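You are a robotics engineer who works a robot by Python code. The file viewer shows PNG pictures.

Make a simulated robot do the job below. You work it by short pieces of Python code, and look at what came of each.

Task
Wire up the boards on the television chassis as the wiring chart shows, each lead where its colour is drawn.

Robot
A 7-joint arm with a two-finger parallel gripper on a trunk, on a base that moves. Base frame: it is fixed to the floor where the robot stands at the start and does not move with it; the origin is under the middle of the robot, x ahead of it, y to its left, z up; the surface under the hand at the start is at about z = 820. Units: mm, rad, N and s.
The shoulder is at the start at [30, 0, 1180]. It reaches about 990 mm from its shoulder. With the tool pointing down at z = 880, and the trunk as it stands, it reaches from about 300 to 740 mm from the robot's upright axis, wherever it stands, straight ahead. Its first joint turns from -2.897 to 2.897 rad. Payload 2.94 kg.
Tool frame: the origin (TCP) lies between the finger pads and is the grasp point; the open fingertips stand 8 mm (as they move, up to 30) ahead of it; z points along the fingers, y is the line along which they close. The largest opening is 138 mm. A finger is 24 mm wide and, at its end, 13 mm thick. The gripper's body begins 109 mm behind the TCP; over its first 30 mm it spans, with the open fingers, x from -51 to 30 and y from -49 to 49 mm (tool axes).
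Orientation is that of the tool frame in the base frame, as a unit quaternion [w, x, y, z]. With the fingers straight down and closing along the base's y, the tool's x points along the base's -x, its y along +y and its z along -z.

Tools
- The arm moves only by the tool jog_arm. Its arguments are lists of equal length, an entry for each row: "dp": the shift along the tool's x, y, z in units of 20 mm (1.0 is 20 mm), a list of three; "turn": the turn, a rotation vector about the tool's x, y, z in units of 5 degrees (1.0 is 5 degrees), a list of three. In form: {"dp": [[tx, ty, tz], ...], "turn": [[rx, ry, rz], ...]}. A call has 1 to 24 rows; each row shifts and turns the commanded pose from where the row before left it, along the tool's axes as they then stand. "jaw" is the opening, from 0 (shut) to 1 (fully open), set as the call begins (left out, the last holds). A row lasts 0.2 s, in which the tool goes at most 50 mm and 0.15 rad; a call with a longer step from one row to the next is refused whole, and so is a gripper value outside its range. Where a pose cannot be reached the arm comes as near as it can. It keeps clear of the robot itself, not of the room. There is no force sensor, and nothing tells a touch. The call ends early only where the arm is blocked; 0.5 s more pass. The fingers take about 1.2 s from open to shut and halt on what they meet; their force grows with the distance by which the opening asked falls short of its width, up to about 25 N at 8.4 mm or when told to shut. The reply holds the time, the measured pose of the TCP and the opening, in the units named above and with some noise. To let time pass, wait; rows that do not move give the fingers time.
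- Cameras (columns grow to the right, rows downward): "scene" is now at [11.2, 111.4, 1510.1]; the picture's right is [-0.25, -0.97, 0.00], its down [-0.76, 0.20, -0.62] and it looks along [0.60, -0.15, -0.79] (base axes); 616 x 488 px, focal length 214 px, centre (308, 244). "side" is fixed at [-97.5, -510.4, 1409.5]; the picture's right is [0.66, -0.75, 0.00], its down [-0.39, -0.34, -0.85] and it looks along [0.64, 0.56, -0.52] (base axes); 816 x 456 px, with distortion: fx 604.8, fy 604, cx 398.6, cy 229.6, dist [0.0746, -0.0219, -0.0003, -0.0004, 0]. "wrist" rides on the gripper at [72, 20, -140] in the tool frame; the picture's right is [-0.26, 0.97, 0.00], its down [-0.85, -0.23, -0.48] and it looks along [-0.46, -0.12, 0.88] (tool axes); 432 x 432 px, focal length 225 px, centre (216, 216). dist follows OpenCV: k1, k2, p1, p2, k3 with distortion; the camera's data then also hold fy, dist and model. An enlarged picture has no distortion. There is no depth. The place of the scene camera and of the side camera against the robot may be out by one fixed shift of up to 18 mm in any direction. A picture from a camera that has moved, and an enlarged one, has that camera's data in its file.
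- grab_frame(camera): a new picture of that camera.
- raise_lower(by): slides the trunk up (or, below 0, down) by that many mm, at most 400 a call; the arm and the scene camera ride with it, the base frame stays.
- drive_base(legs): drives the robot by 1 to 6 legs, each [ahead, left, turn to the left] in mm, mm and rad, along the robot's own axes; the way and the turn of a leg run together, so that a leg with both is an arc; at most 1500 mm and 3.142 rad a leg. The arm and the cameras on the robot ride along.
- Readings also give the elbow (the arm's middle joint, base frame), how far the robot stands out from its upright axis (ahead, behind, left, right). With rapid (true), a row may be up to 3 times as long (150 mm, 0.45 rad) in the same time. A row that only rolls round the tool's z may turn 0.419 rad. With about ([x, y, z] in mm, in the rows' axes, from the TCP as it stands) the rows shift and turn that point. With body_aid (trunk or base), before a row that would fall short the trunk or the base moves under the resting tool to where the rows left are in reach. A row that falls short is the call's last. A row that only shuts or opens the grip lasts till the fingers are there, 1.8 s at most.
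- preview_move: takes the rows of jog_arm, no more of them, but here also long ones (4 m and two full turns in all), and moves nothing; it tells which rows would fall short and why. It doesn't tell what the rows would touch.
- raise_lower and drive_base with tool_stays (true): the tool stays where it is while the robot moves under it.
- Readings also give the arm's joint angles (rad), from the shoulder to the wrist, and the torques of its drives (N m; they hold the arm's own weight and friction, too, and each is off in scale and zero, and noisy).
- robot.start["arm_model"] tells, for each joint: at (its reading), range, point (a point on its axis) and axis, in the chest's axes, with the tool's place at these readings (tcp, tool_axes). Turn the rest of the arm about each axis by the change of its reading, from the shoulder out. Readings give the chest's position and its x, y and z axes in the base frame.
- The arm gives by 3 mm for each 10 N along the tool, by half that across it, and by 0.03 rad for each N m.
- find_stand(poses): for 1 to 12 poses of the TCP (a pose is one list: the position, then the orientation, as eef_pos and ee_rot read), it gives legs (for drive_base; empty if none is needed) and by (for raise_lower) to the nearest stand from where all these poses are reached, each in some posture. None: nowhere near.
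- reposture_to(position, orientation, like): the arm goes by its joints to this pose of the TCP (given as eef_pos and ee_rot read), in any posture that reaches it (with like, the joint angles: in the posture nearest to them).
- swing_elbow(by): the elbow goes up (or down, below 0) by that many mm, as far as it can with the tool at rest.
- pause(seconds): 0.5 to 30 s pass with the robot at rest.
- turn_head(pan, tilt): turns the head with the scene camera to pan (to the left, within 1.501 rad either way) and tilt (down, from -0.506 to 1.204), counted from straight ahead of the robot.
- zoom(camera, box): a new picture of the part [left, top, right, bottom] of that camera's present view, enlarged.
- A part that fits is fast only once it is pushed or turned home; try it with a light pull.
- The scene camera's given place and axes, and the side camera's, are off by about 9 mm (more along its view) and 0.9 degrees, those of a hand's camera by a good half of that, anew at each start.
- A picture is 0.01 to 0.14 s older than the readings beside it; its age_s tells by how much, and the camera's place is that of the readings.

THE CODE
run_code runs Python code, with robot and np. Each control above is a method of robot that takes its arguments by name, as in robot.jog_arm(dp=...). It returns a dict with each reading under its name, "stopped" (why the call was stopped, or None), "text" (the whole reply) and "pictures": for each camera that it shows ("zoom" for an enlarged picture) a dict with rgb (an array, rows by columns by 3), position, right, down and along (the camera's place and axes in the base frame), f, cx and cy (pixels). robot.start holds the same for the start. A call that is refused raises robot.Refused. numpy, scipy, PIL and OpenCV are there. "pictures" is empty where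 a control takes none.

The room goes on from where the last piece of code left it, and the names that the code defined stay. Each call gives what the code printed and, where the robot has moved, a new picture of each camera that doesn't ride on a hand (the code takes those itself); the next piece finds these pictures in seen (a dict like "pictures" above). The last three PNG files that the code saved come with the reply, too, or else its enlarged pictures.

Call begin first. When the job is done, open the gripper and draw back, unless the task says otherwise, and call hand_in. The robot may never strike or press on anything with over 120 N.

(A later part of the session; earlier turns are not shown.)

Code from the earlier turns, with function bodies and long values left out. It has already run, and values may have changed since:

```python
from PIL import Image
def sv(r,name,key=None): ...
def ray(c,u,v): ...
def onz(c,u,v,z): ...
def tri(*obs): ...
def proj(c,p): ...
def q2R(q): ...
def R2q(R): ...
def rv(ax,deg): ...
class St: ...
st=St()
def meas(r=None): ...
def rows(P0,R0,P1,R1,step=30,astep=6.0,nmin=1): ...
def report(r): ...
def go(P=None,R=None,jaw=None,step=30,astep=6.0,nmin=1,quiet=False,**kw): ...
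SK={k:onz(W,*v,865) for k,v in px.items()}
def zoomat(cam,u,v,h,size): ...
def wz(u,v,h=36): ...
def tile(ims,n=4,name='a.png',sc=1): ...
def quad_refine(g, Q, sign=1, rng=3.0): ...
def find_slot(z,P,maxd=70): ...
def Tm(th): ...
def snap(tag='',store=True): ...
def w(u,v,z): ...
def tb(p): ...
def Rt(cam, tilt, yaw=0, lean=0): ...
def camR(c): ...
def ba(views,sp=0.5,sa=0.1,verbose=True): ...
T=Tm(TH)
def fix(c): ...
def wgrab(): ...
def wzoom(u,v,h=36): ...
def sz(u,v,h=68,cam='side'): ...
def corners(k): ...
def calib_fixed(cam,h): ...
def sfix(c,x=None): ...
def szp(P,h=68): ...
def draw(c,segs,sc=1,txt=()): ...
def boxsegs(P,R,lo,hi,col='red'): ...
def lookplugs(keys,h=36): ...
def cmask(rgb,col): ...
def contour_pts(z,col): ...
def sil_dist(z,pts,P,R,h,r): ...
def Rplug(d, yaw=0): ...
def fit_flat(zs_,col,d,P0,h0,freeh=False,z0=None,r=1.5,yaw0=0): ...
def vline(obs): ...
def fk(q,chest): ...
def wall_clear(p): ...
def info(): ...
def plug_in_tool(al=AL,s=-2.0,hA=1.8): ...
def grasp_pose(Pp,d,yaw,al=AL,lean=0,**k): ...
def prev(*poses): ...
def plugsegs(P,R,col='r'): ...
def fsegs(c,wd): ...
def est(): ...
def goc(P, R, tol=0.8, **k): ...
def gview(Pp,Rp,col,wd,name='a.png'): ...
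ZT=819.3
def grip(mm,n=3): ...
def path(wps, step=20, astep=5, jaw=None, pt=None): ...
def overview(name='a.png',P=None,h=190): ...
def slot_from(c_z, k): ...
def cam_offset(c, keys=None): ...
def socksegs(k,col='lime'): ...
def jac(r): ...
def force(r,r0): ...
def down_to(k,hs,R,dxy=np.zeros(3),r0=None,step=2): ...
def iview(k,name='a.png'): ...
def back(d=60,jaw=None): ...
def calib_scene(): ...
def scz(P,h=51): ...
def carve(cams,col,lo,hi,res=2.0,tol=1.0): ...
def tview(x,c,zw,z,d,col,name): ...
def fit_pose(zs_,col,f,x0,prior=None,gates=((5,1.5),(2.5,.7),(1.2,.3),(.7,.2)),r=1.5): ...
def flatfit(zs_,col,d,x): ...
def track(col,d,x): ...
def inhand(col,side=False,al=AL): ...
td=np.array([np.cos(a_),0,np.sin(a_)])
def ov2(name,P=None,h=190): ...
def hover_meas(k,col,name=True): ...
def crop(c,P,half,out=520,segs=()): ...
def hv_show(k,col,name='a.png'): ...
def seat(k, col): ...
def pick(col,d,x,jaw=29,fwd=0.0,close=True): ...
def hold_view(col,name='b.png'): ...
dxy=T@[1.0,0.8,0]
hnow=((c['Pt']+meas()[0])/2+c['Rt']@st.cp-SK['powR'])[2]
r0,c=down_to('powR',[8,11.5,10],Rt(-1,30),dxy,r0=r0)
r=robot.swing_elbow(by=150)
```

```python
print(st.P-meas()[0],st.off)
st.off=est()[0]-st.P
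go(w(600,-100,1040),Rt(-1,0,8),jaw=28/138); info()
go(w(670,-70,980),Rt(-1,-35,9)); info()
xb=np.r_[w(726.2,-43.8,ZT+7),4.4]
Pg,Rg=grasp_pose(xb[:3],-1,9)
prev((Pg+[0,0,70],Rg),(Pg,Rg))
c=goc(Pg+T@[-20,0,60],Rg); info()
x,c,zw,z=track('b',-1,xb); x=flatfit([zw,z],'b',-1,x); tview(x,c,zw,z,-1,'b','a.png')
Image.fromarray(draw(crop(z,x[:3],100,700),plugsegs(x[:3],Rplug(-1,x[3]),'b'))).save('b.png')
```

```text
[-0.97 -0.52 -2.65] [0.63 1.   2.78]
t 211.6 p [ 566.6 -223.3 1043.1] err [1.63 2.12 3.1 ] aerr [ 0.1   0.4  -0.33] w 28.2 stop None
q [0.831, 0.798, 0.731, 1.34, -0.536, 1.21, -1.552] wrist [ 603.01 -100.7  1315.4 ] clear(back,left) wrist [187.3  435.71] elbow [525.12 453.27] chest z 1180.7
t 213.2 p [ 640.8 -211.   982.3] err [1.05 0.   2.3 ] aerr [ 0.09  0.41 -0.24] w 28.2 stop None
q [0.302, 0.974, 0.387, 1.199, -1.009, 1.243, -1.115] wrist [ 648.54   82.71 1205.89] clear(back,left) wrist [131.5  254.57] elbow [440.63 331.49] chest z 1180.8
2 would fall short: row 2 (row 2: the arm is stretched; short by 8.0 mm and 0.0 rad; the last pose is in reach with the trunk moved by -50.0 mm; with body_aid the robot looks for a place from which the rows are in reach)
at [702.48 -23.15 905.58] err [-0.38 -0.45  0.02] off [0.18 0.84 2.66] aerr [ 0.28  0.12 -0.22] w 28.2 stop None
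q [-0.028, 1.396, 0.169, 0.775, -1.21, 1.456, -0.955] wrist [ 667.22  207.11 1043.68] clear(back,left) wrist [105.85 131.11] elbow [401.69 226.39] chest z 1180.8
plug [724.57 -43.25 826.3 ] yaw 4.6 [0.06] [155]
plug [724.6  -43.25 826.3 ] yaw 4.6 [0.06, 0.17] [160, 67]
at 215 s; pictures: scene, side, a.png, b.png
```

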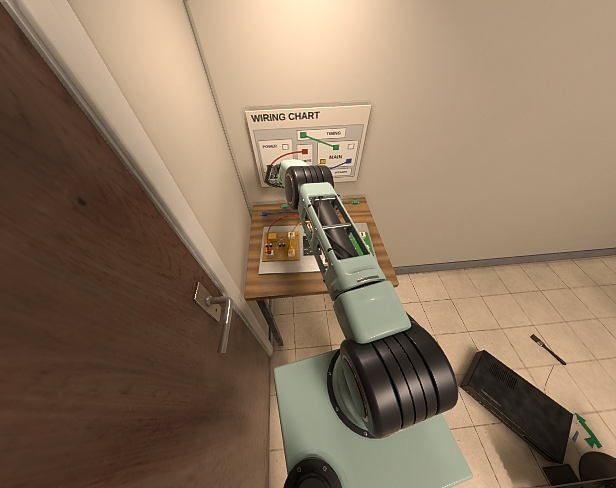

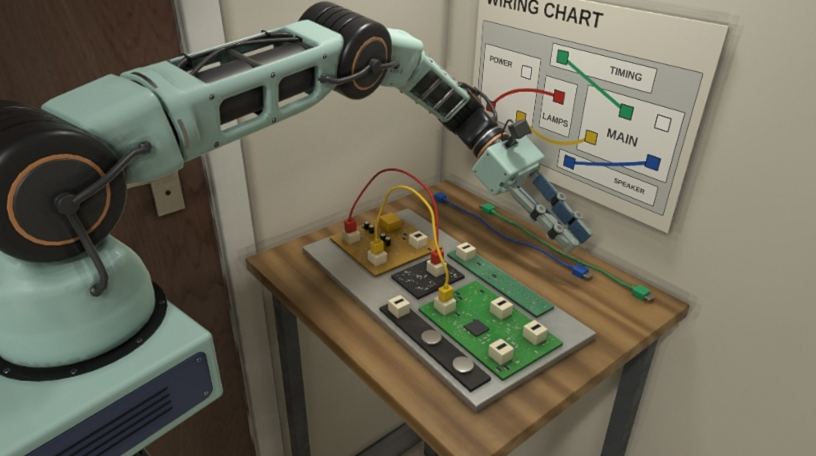

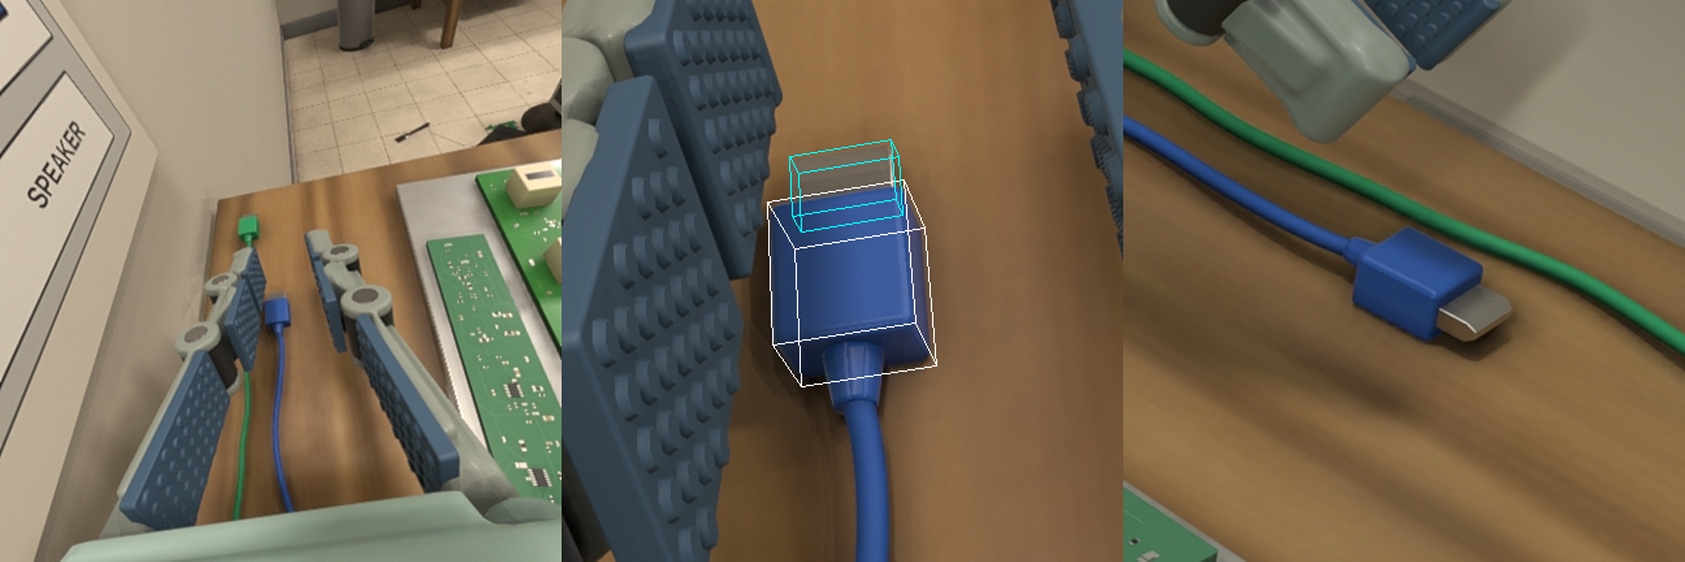

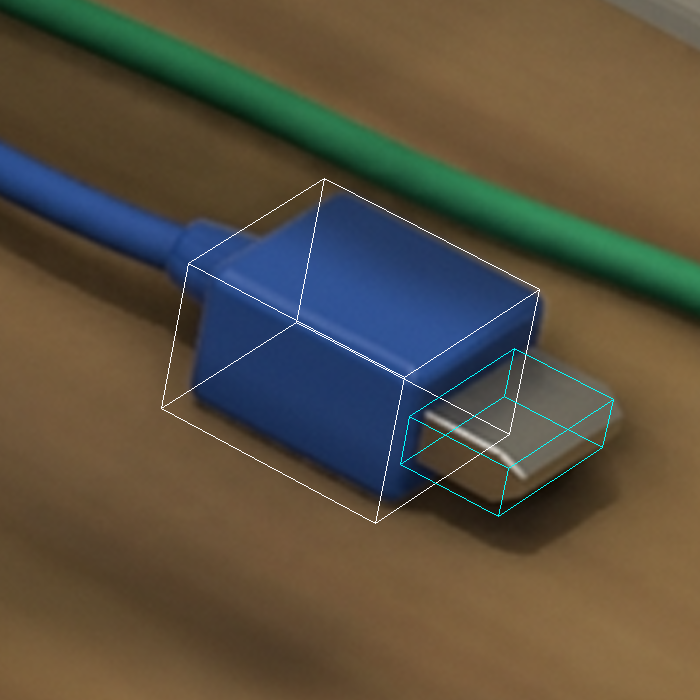

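```python
r=robot.raise_lower(by=-70,tool_stays=True); st.last=r; print(r['text']); info()
p,c=est(); print(tb(p-st.P-st.off))
xb=np.r_[w(725.7,-43.5,ZT+7),4.5]
Pg,Rg=grasp_pose(xb[:3],-1,7.5)
prev((Pg+[0,0,40],Rg),(Pg-[0,0,3],Rg))
c=goc(Pg+T@[-8,0,50],Rg); c=goc(Pg+T@[0,0,30],Rg,step=8); info()
x,c,zw,z=track('b',-1,xb); tview(x,c,zw,z,-1,'b','a.png')
```

```text
time: 216.3
eef_pos: [681.9, -172.6, 905.7]
ee_rot: [-0.365, -0.595, 0.629, -0.343]
grip_width: 28.2
joint angles: [-0.003, 1.257, 0.216, 0.871, -1.237, 1.504, -0.988]
joint torques: [-0.19, -23.48, -0.1, -7.65, -1.24, 0.97, 0.0]
elbow: [381.4, 8.5, 1189.5]
trunk travel left (down, up): [-330.0, 124.0]
robot x, y, heading: [-1.0, -2.5, -0.002]
stands out: [746.0, 283.0, 283.0, 283.0]
chest position: [-0.2, 0.4, 1112.7]
chest axes: [[1.0, 0.0, 0.0001], [0.0, 1.0, 0.0], [-0.0001, 0.0, 1.0]]
head pan, tilt: [-0.253, 0.908]
q [-0.003, 1.257, 0.216, 0.871, -1.237, 1.504, -0.988] wrist [ 666.53  208.98 1041.26] clear(back,left) wrist [106.43 129.2 ] elbow [407.73 233.43] chest z 1112.7
[-0.11 -0.55  0.17]
2 every row is in reach
at [714.13 -23.48 895.05] err [-0.79 -1.17 -0.51] off [-0.21  0.26  2.41] aerr [-0.12  0.17 -0.17] w 28.2 stop None
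at [722.67 -22.24 875.11] err [-0.24  0.08 -0.45] off [-0.34  0.3   2.19] aerr [-0.23  0.06 -0.15] w 28.2 stop None
q [-0.031, 1.454, 0.204, 0.541, -1.225, 1.555, -1.105] wrist [ 693.18  211.72 1011.54] clear(back,left) wrist [ 79.63 127.79] elbow [401.12 222.45] chest z 1112.8
plug [724.37 -43.12 826.3 ] yaw 4.0 [0.05] [176]
at 218 s; pictures: scene, side, a.png
```

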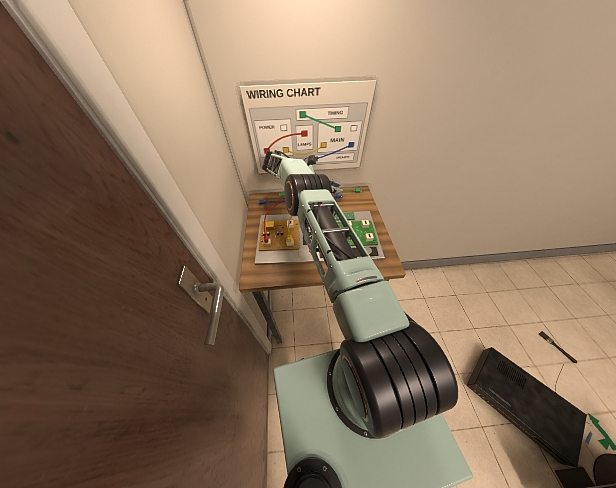

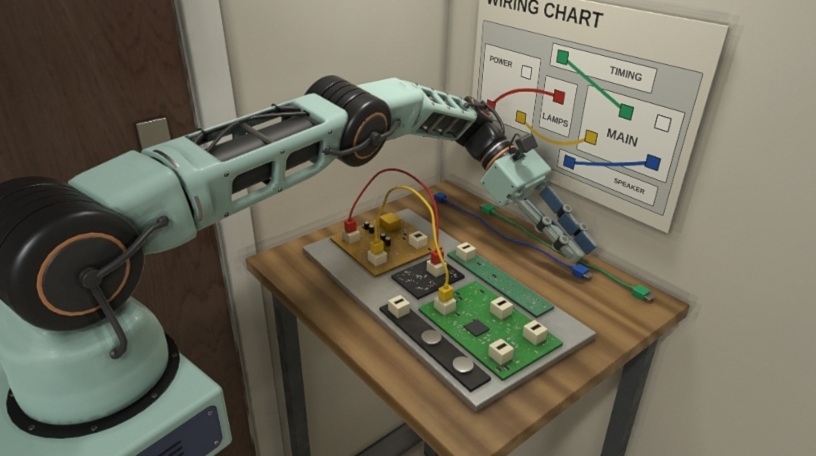

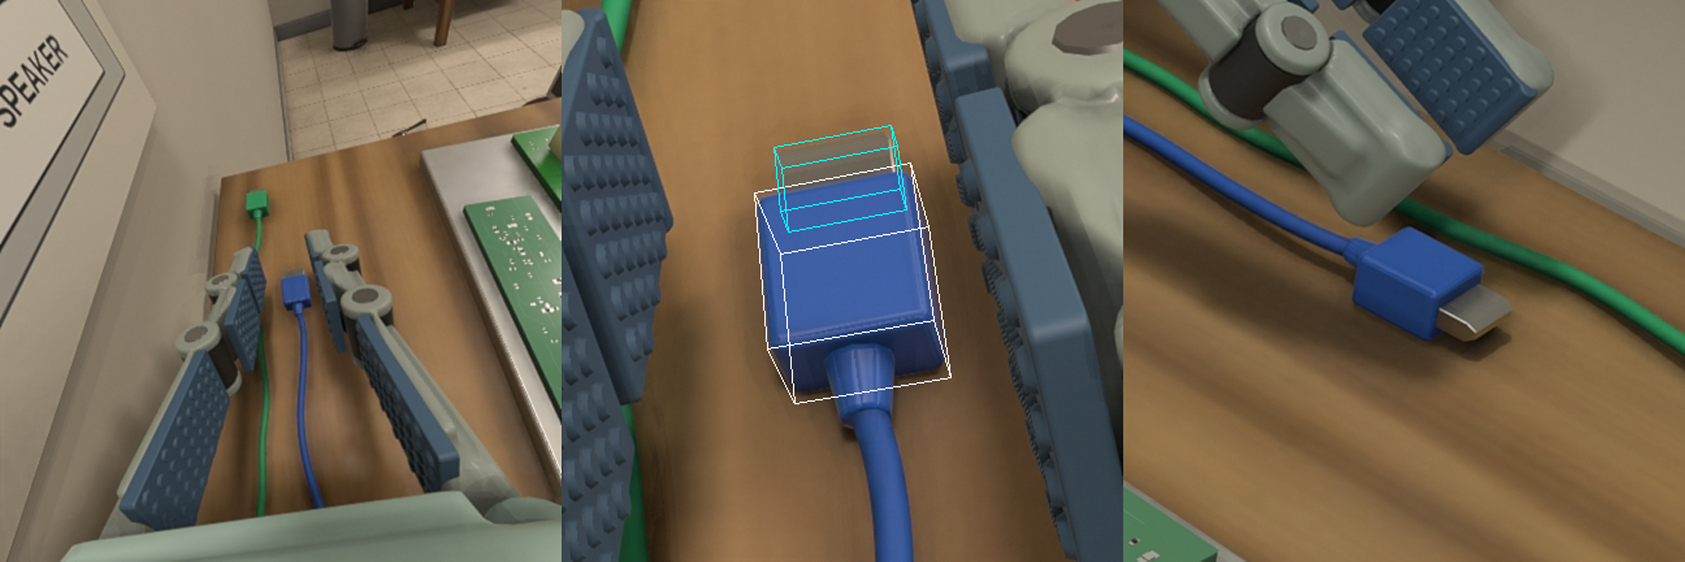

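```python
m=np.argwhere(cmask(z['rgb'],'g')); G=np.array([tb(onz(z,u+.5,v+.5,ZT+2)) for v,u in m[::20]]); g=G[(G[:,1]>-60)&(G[:,1]<-25)]; print('green cable u',g[:,0].min(),np.median(g[:,0]))
xb=np.r_[w(724.8,-43.3,ZT+7),4.3]
Pg,Rg=grasp_pose(xb[:3],-1,6.5,s=-2.3)
c=goc(Pg+[0,0,14],Rg,step=6,jaw=25/138); x,c,zw,z=track('b',-1,xb)
c=goc(Pg+[0,0,0.3],Rg,step=4); info(); x,c,zw,z=track('b',-1,xb); tview(x,c,zw,z,-1,'b','a.png'); print('in tool',c['Rt'].T@(x[:3]-c['Pt']),st.last['joint torques'])
```

```text
green cable u 572.795589144335 618.3141686376347
at [722.26 -22.53 860.06] err [-0.09 -0.75  0.5 ] off [-0.38 -0.07  2.44] aerr [ 0.03  0.14 -0.26] w 24.9 stop None
plug [725.26 -44.63 826.3 ] yaw 4.4 [0.05] [212]
at [723.21 -21.05 845.74] err [ 0.86  0.72 -0.12] off [0.05 0.29 2.37] aerr [-0.05  0.06 -0.24] w 24.9 stop None
q [-0.054, 1.599, 0.197, 0.326, -1.215, 1.583, -1.162] wrist [697.19 213.6  981.18] clear(back,left) wrist [ 75.51 126.1 ] elbow [405.28 215.11] chest z 1112.8
plug [726.01 -44.3  826.3 ] yaw 3.9 [0.05] [234]
in tool [-5.31 -0.63 30.39] [0.61, -25.11, -1.1, -7.77, -1.4, 0.59, 0.05]
at 220 s; pictures: scene, side, a.png
```

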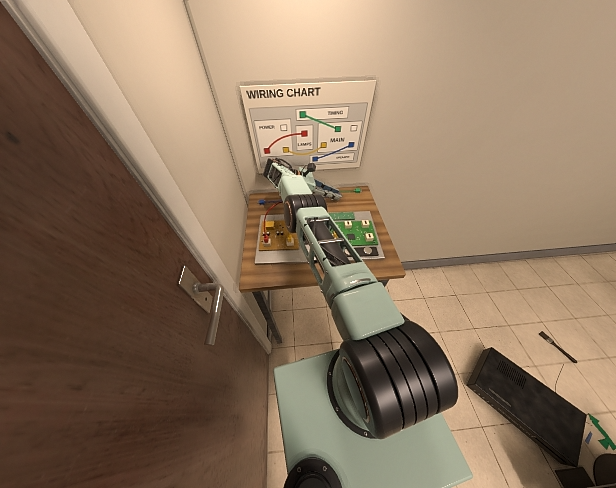

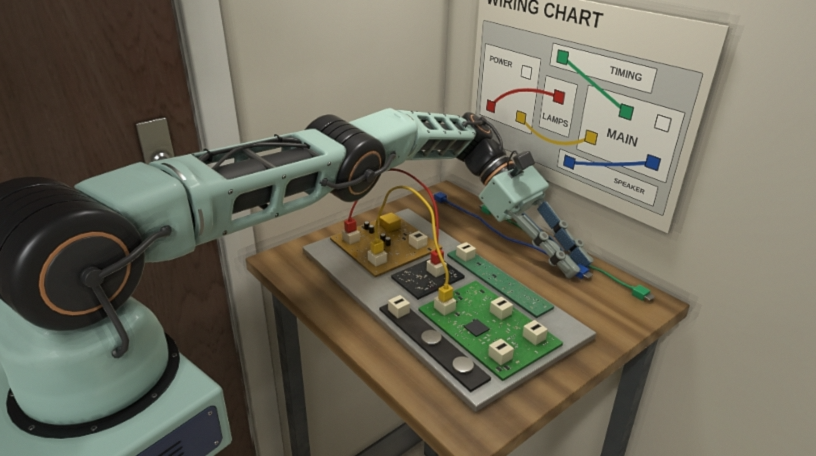

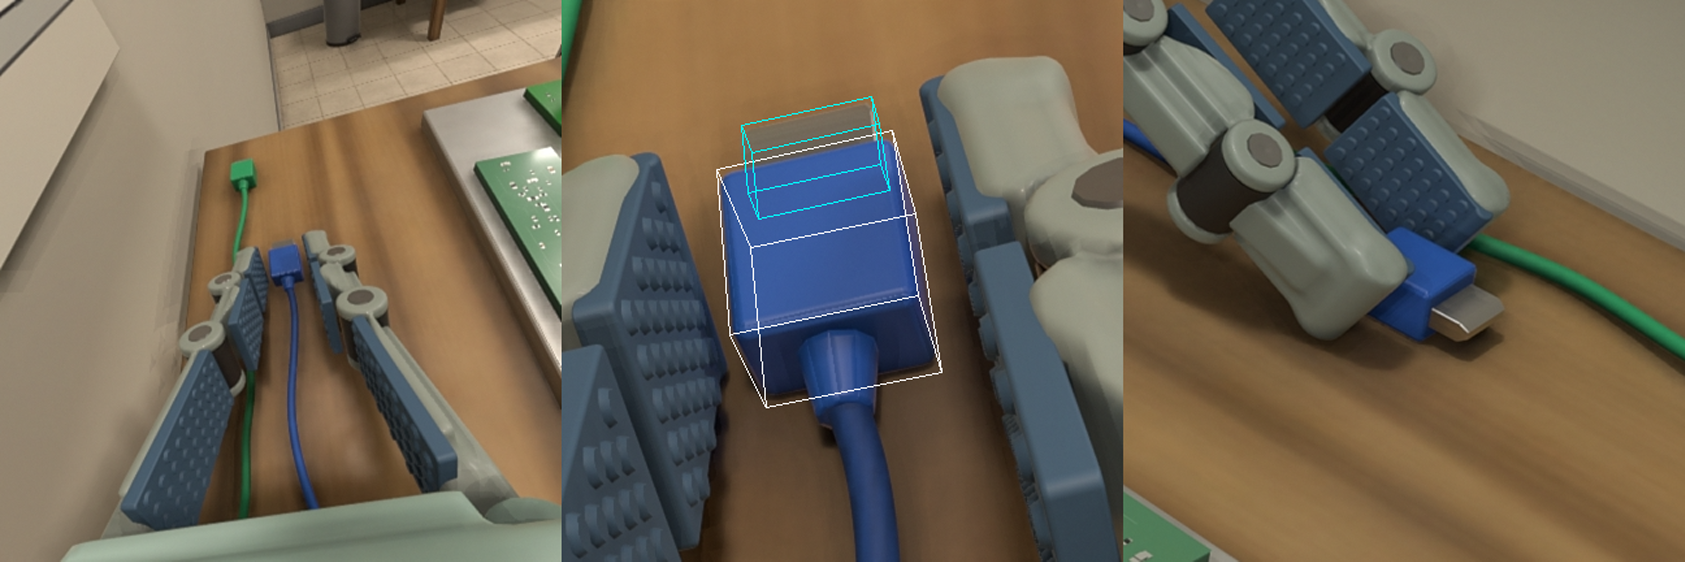

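```python
grip(17.5); grip(0); st.cp,st.Rp=plug_in_tool(); st.cp=st.cp+1.5*td
c=path([(x[:3]+T@[-6,-3,22],Rg)],step=6); hold_view('b','a.png')
path([(w(705,-70,862),Rt(-1,-38,7)),(w(695,-170,862),Rt(-1,-38,3))],step=15); info()
path([(w(690,-260,862),Rt(-1,-38,0))],step=15); info(); ov2('b.png',w(660,-60,840),230)
```

```text
width 18.2 None
width 17.8 None
pt [719.5  -47.57 847.8 ] dev [-0.36 -0.22 -0.53] aerr [-0.1   0.21 -0.2 ] w 17.8 tq [-0.09, -24.43, -0.71, -7.92, -1.34, 0.86, -0.04]
pt [ 694.35 -169.47  861.1 ] dev [-0.54  0.47 -0.87] aerr [ 0.13  0.16 -0.16] w 17.8 tq [-0.56, -24.13, 1.22, -7.41, -1.05, 0.43, 0.05]
q [0.365, 1.117, 0.339, 0.984, -1.035, 1.267, -1.178] wrist [ 688.05    8.71 1102.32] clear(back,left) wrist [ 96.13 330.54] elbow [421.01 357.12] chest z 1107.2
pt [ 689.66 -260.24  861.23] dev [-0.38 -0.34 -0.72] aerr [0.21 0.05 0.28] w 17.8 tq [-0.64, -24.03, 0.9, -7.65, -1.06, 0.3, 0.05]
q [0.475, 1.147, 0.304, 0.916, -1.019, 1.218, -1.279] wrist [ 691.32  -80.86 1100.92] clear(back,left) wrist [ 97.87 420.27] elbow [426.18 395.69] chest z 1107.3
at 228 s; pictures: scene, side, a.png, b.png
```

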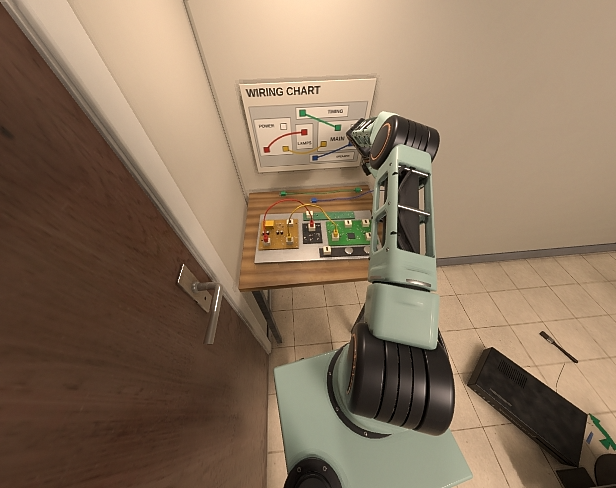

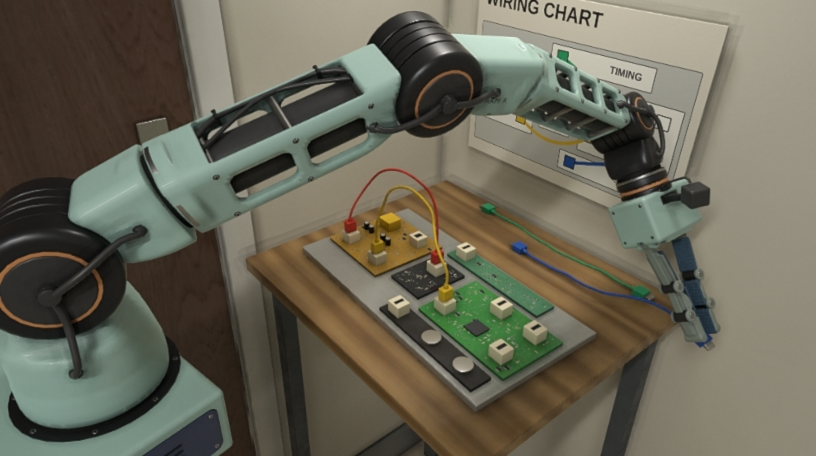

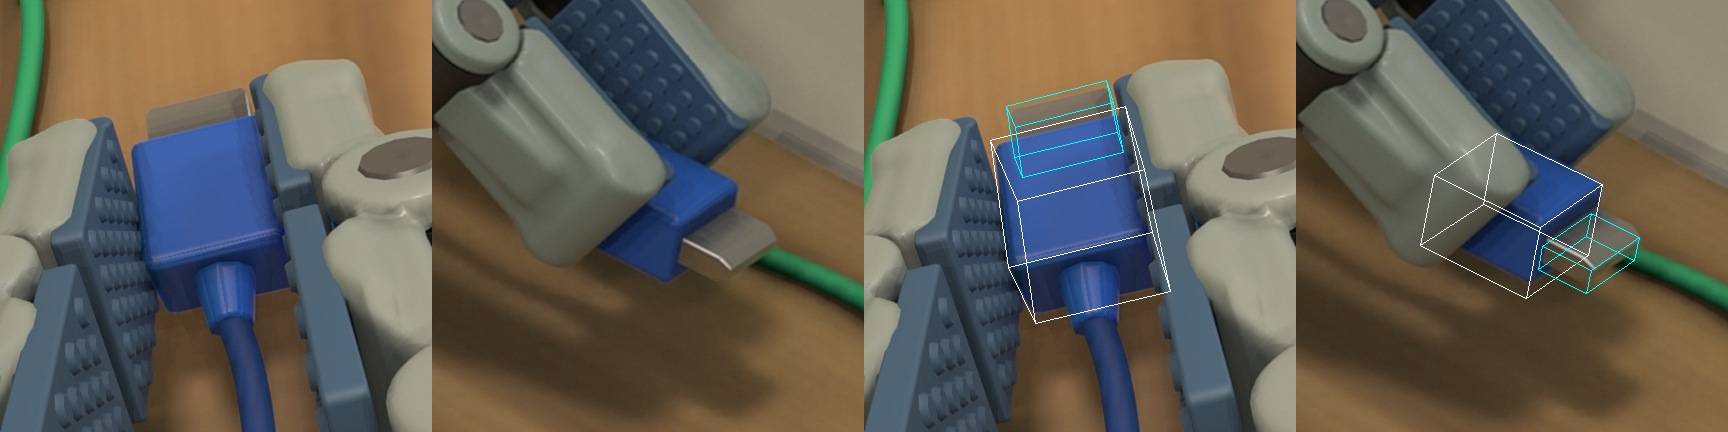

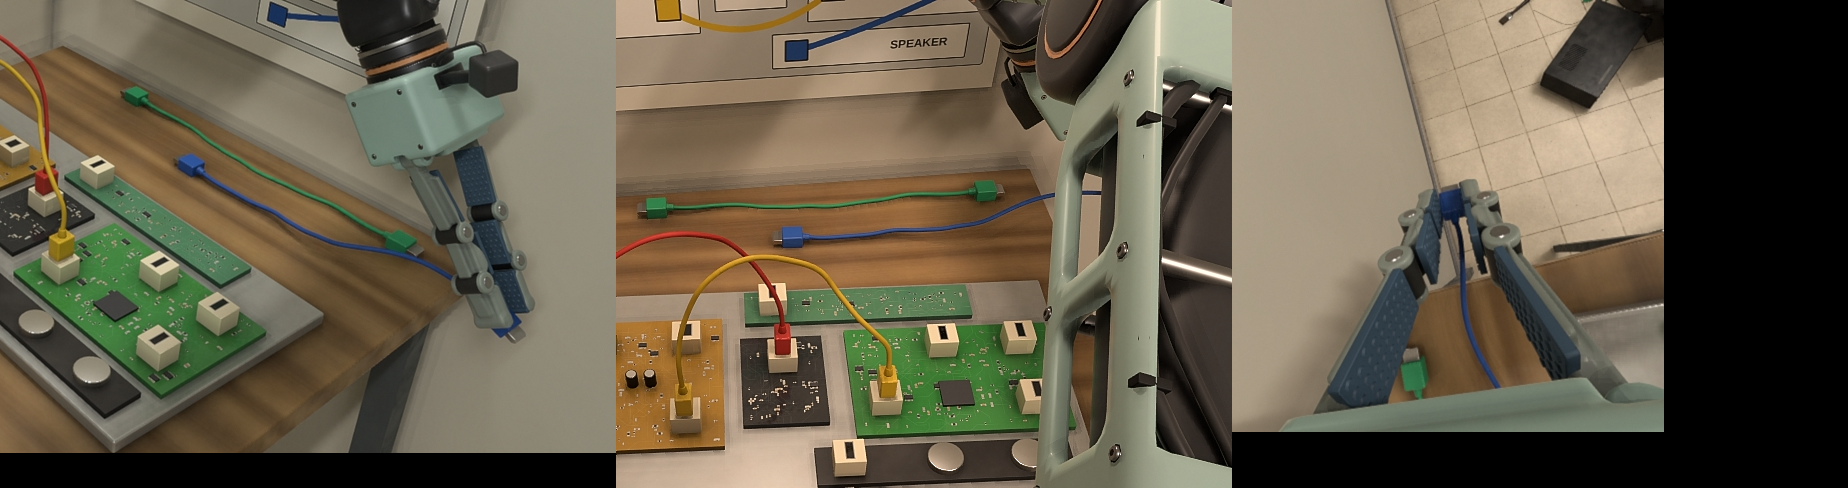

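```python
path([(w(682,-310,865),Rt(-1,-38,0)),(w(600,-282,888),Rt(-1,-25,-10)),(w(520,-220,915),Rt(-1,-5,-10))],step=15); info(); ov2('b.png',w(600,-60,860),230)
path([(w(472,-150,920),Rt(-1,22)),(SK['mainLR']+[0,0,45],Rt(-1,30))],step=12); info(); st.off=(st.off+st.lastoff)/2
path([(SK['mainLR']+[0,0,26],Rt(-1,30))],step=8); ov2('c.png',w(600,-60,860),230)
hover_meas('mainLR','b')
```

```text
pt [ 520.29 -220.23  914.68] dev [ 0.51 -0.25 -0.32] aerr [ 0.02  0.42 -0.07] w 17.8 tq [-0.41, -17.49, 3.44, -7.32, -0.03, 0.16, -0.04]
q [1.044, 0.684, 0.632, 1.583, -0.553, 1.042, -1.41] wrist [ 525.95 -199.6  1215.23] clear(back,left) wrist [269.89 530.75] elbow [581.28 479.28] chest z 1109.2
pt [ 470.16 -119.54  901.22] dev [ 0.01 -0.66 -0.18] aerr [ 0.05 -0.14  0.12] w 17.8 tq [0.27, -16.62, 6.86, -5.45, 0.94, 0.32, -0.04]
q [1.408, 0.874, 0.918, 1.676, -0.199, 1.091, -1.873] wrist [ 470.84 -275.61 1158.98] clear(back,left) wrist [329.26 604.  ] elbow [637.44 565.97] chest z 1109.5
pt [ 469.93 -119.95  881.85] dev [-0.17 -1.1  -0.58] aerr [ 0.11 -0.03  0.11] w 17.8 tq [-0.19, -16.93, 6.45, -4.86, 0.78, 0.23, 0.04]
no sockets
wrist fit [ 0.6  -0.29  0.26  0.14] [0.18] [114]
plug-socket [-1.2  -0.44 25.64] axis [  0.03   0.11 -57.3 ] wide [-57.3   -0.11  -0.03]
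at 236 s; pictures: scene, side, b.png, c.png, a.png
```

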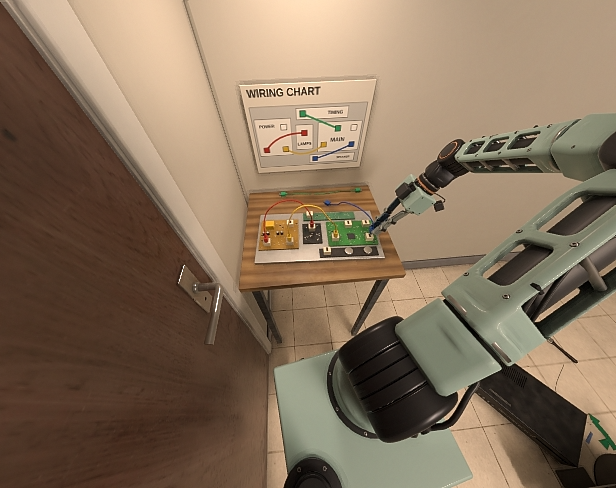

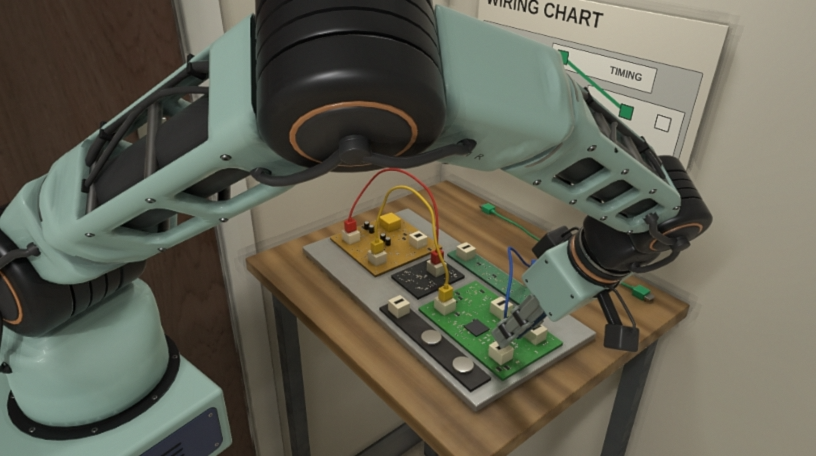

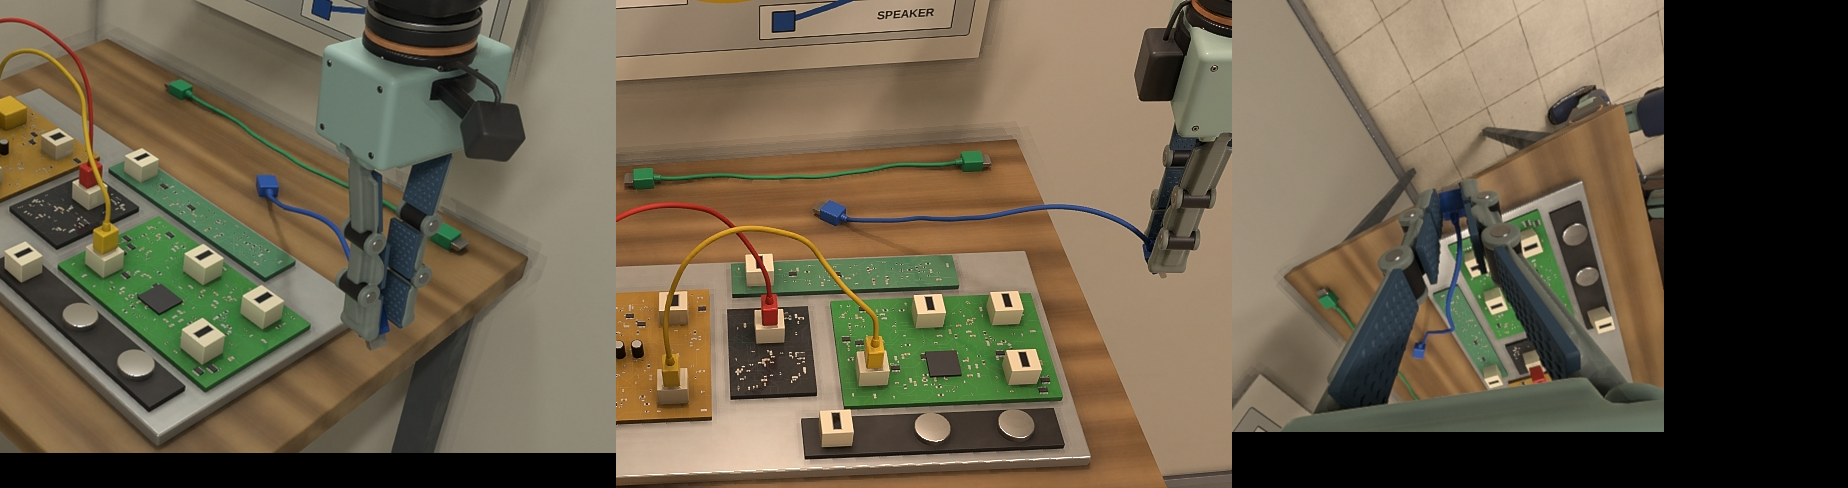

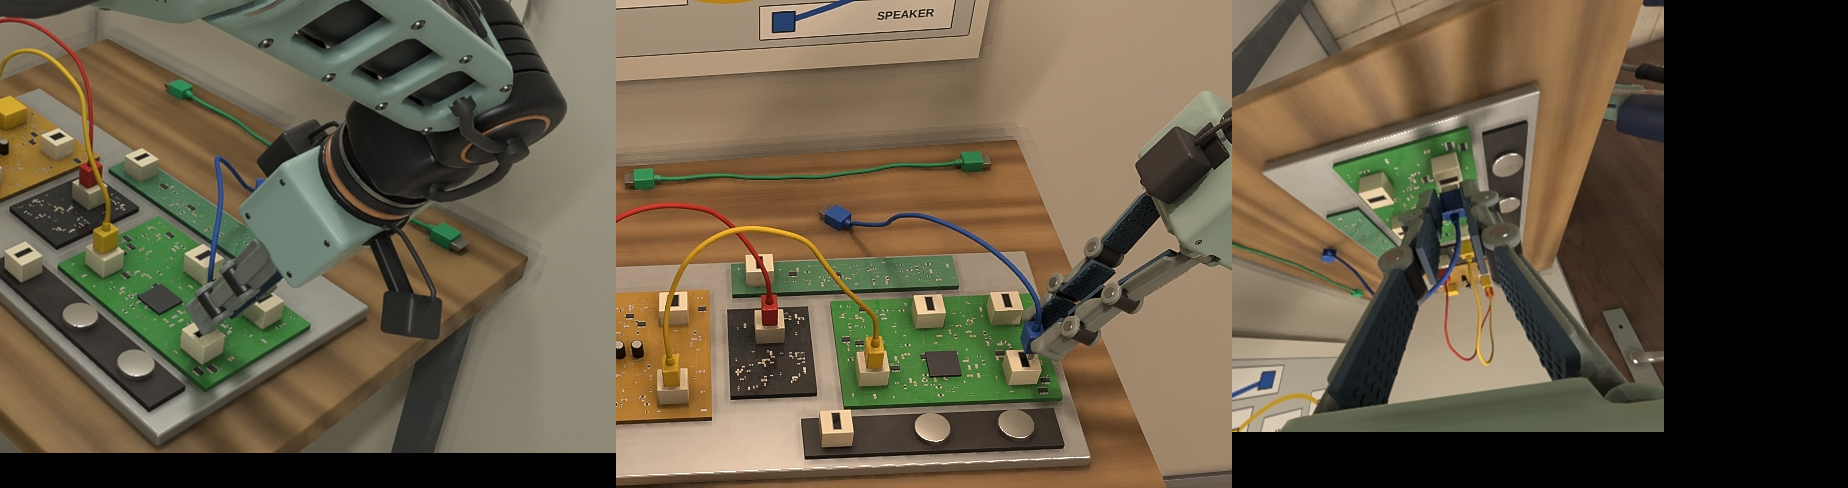

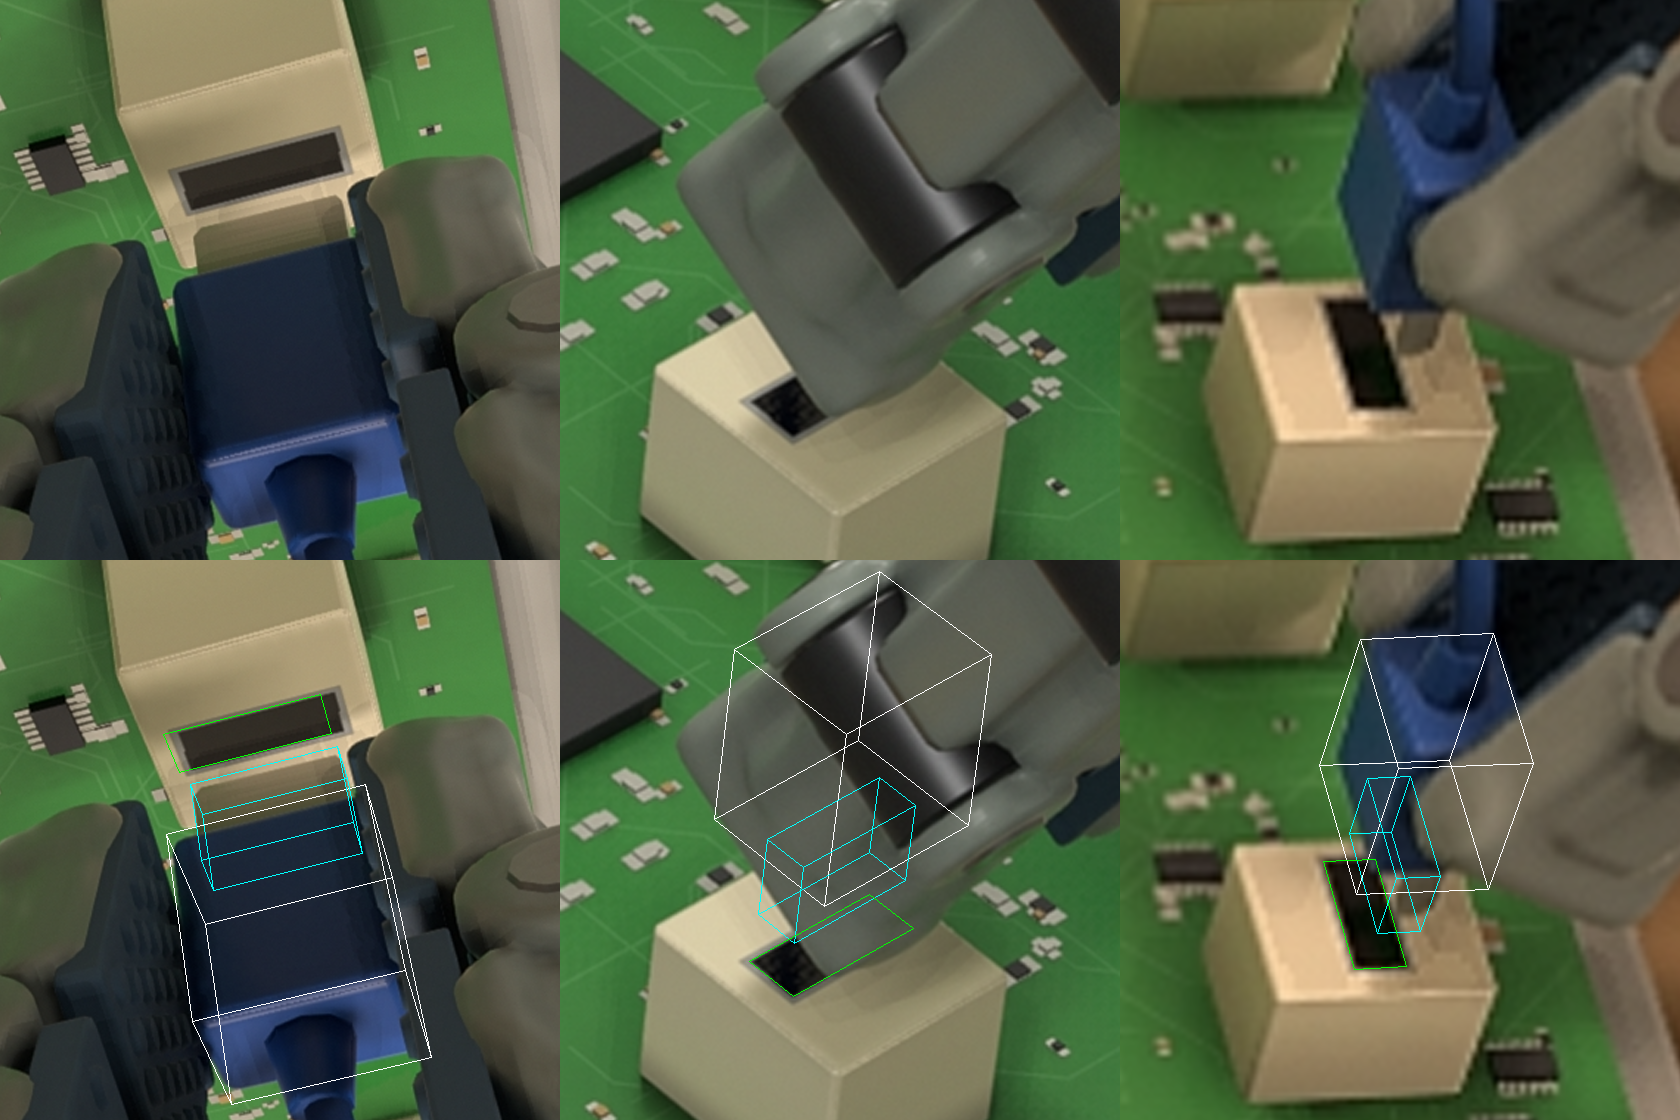

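```python
dxy=T@[0,1.0,0]
r0,c=down_to('mainLR',[23,20.5],Rt(-1,30),dxy); hover_meas('mainLR','b')
```

```text
h 23 pt [ 470.02 -118.49  879.07] dev [-0.11 -0.6  -0.33] aerr [ 0.02 -0.03  0.03] w 17.8 tq [0.3, -15.81, 6.21, -5.33, 0.72, 0.31, -0.04]
     above socket [-0.11  0.41 22.68] F [0. 0. 0.]
h 20.5 pt [ 469.89 -118.52  877.56] dev [-0.25 -0.61  0.68] aerr [-0.02 -0.11  0.07] w 17.8 tq [-0.22, -16.5, 6.58, -4.97, 0.81, 0.25, -0.04]
     above socket [-0.24  0.38 21.17] F [-0.24 -0.75  0.25]
no sockets
wrist fit [ 0.49  1.18  0.44 -0.03] [0.23] [119]
plug-socket [-0.63  0.69 21.2 ] axis [  0.11  -0.02 -57.3 ] wide [-57.3   -0.07  -0.11]
at 237 s; pictures: scene, side, a.png
```

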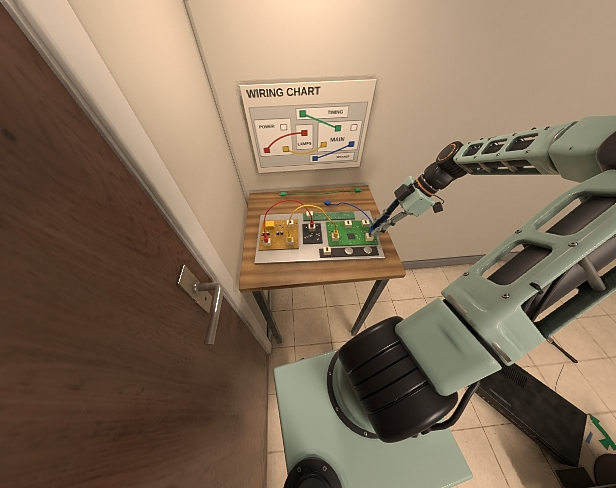

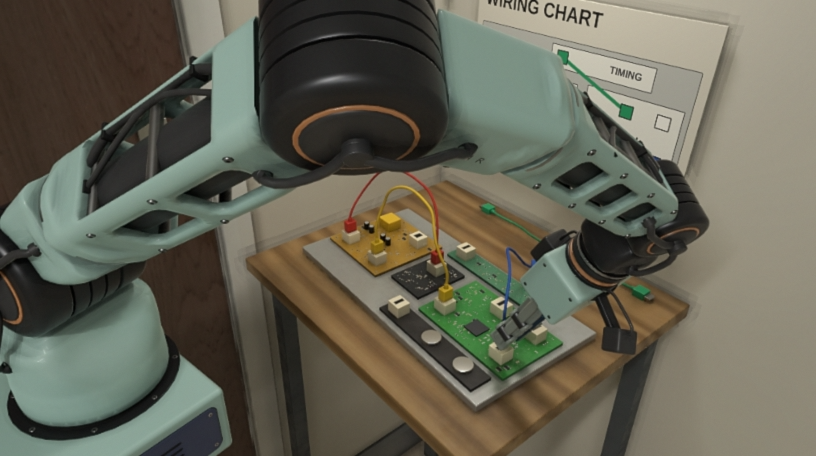

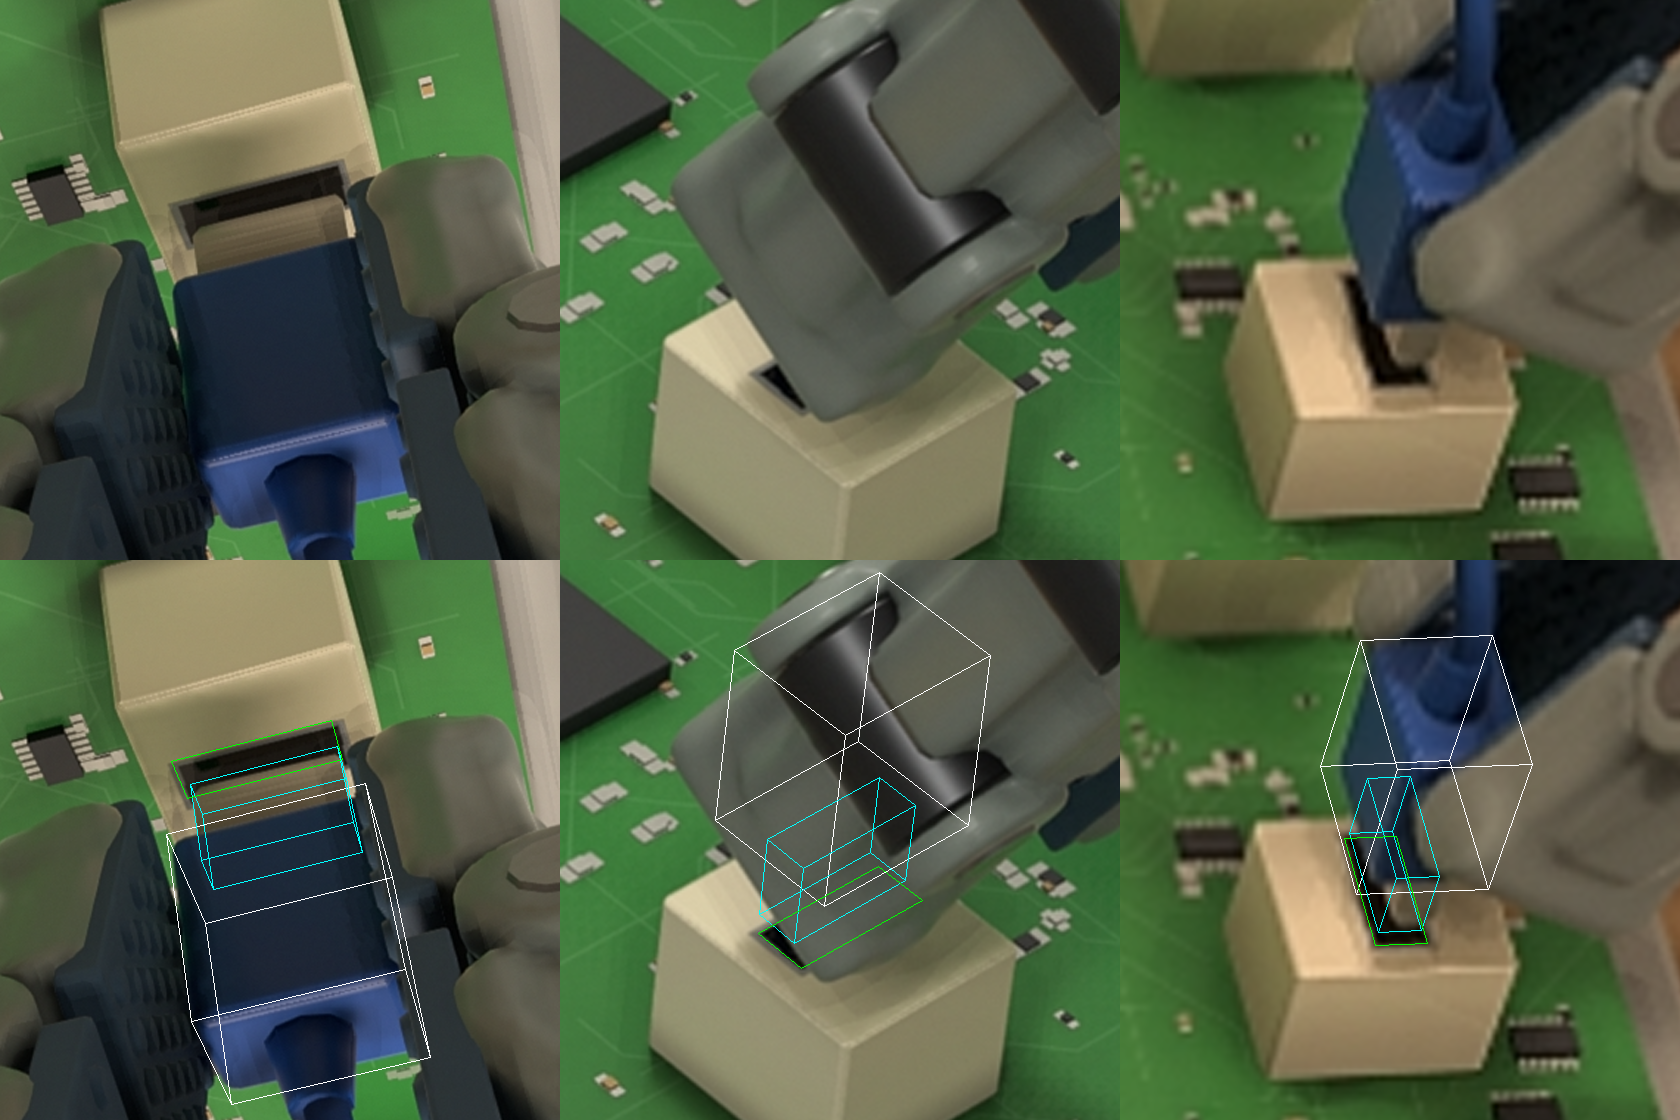

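```python
dxy=T@[0,1.2,0]
r0,c=down_to('mainLR',[18,15,13],Rt(-1,30),dxy,r0=r0); iview('mainLR','a.png')
hnow=((c['Pt']+meas()[0])/2+c['Rt']@st.cp-SK['mainLR'])[2]
if hnow<16.3:
    r0,c=down_to('mainLR',[10,7,5,3],Rt(-1,30),dxy,r0=r0); iview('mainLR','b.png')
```

```text
h 18 pt [ 470.43 -118.29  875.04] dev [ 0.33 -0.61  0.63] aerr [0.04 0.   0.08] w 17.8 tq [-0.67, -16.29, 6.71, -4.59, 0.93, 0.39, -0.04]
     above socket [ 0.31  0.61 18.65] F [ 0.03 -1.52  0.39]
h 15 pt [ 469.89 -117.6   873.63] dev [-0.27  0.07  2.21] aerr [ 0.09 -0.11  0.02] w 17.8 tq [-0.12, -15.15, 5.68, -4.64, 0.46, 0.19, -0.05]
     above socket [-0.23  1.3  17.24] F [-0.09 -0.67  2.95]
h 13 pt [ 469.88 -117.19  872.62] dev [-0.24  0.42  3.16] aerr [ 0.22 -0.09  0.12] w 17.8 tq [-0.26, -14.59, 5.12, -4.36, 0.25, 0.12, -0.05]
     above socket [-0.25  1.71 16.23] F [-0.08 -0.76  4.79]
h 10 pt [ 470.04 -118.5   871.05] dev [-0.14 -0.91  4.57] aerr [ 0.27 -0.16  0.02] w 17.8 tq [-1.19, -13.82, 4.56, -3.12, 0.05, -0.2, 0.04]
     above socket [-0.08  0.4  14.66] F [-0.74 -2.55  9.53]
h 7 pt [ 471.15 -118.14  867.76] dev [ 0.97 -0.56  4.27] aerr [ 0.3  -0.24  0.11] w 17.8 tq [-0.71, -13.92, 4.05, -3.66, -0.32, -0.45, 0.02]
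     above socket [ 1.03  0.76 11.37] F [-1.14 -1.22 10.28]
h 5 pt [ 471.27 -118.48  866.39] dev [ 1.07 -0.89  4.9 ] aerr [ 0.29 -0.21  0.02] w 17.8 tq [-1.54, -13.31, 4.76, -3.56, 0.12, -0.16, 0.02]
     above socket [ 1.15  0.42 10.  ] F [-0.91 -2.43  8.8 ]
h 3 pt [ 470.69 -118.07  865.84] dev [ 0.43 -0.46  6.37] aerr [ 0.23 -0.43  0.09] w 17.8 tq [-0.93, -11.53, 3.6, -1.83, -0.31, -0.05, 0.0]
     above socket [0.57 0.83 9.45] F [ 0.14 -3.6  13.7 ]
at 241 s; pictures: scene, side, a.png, b.png
```

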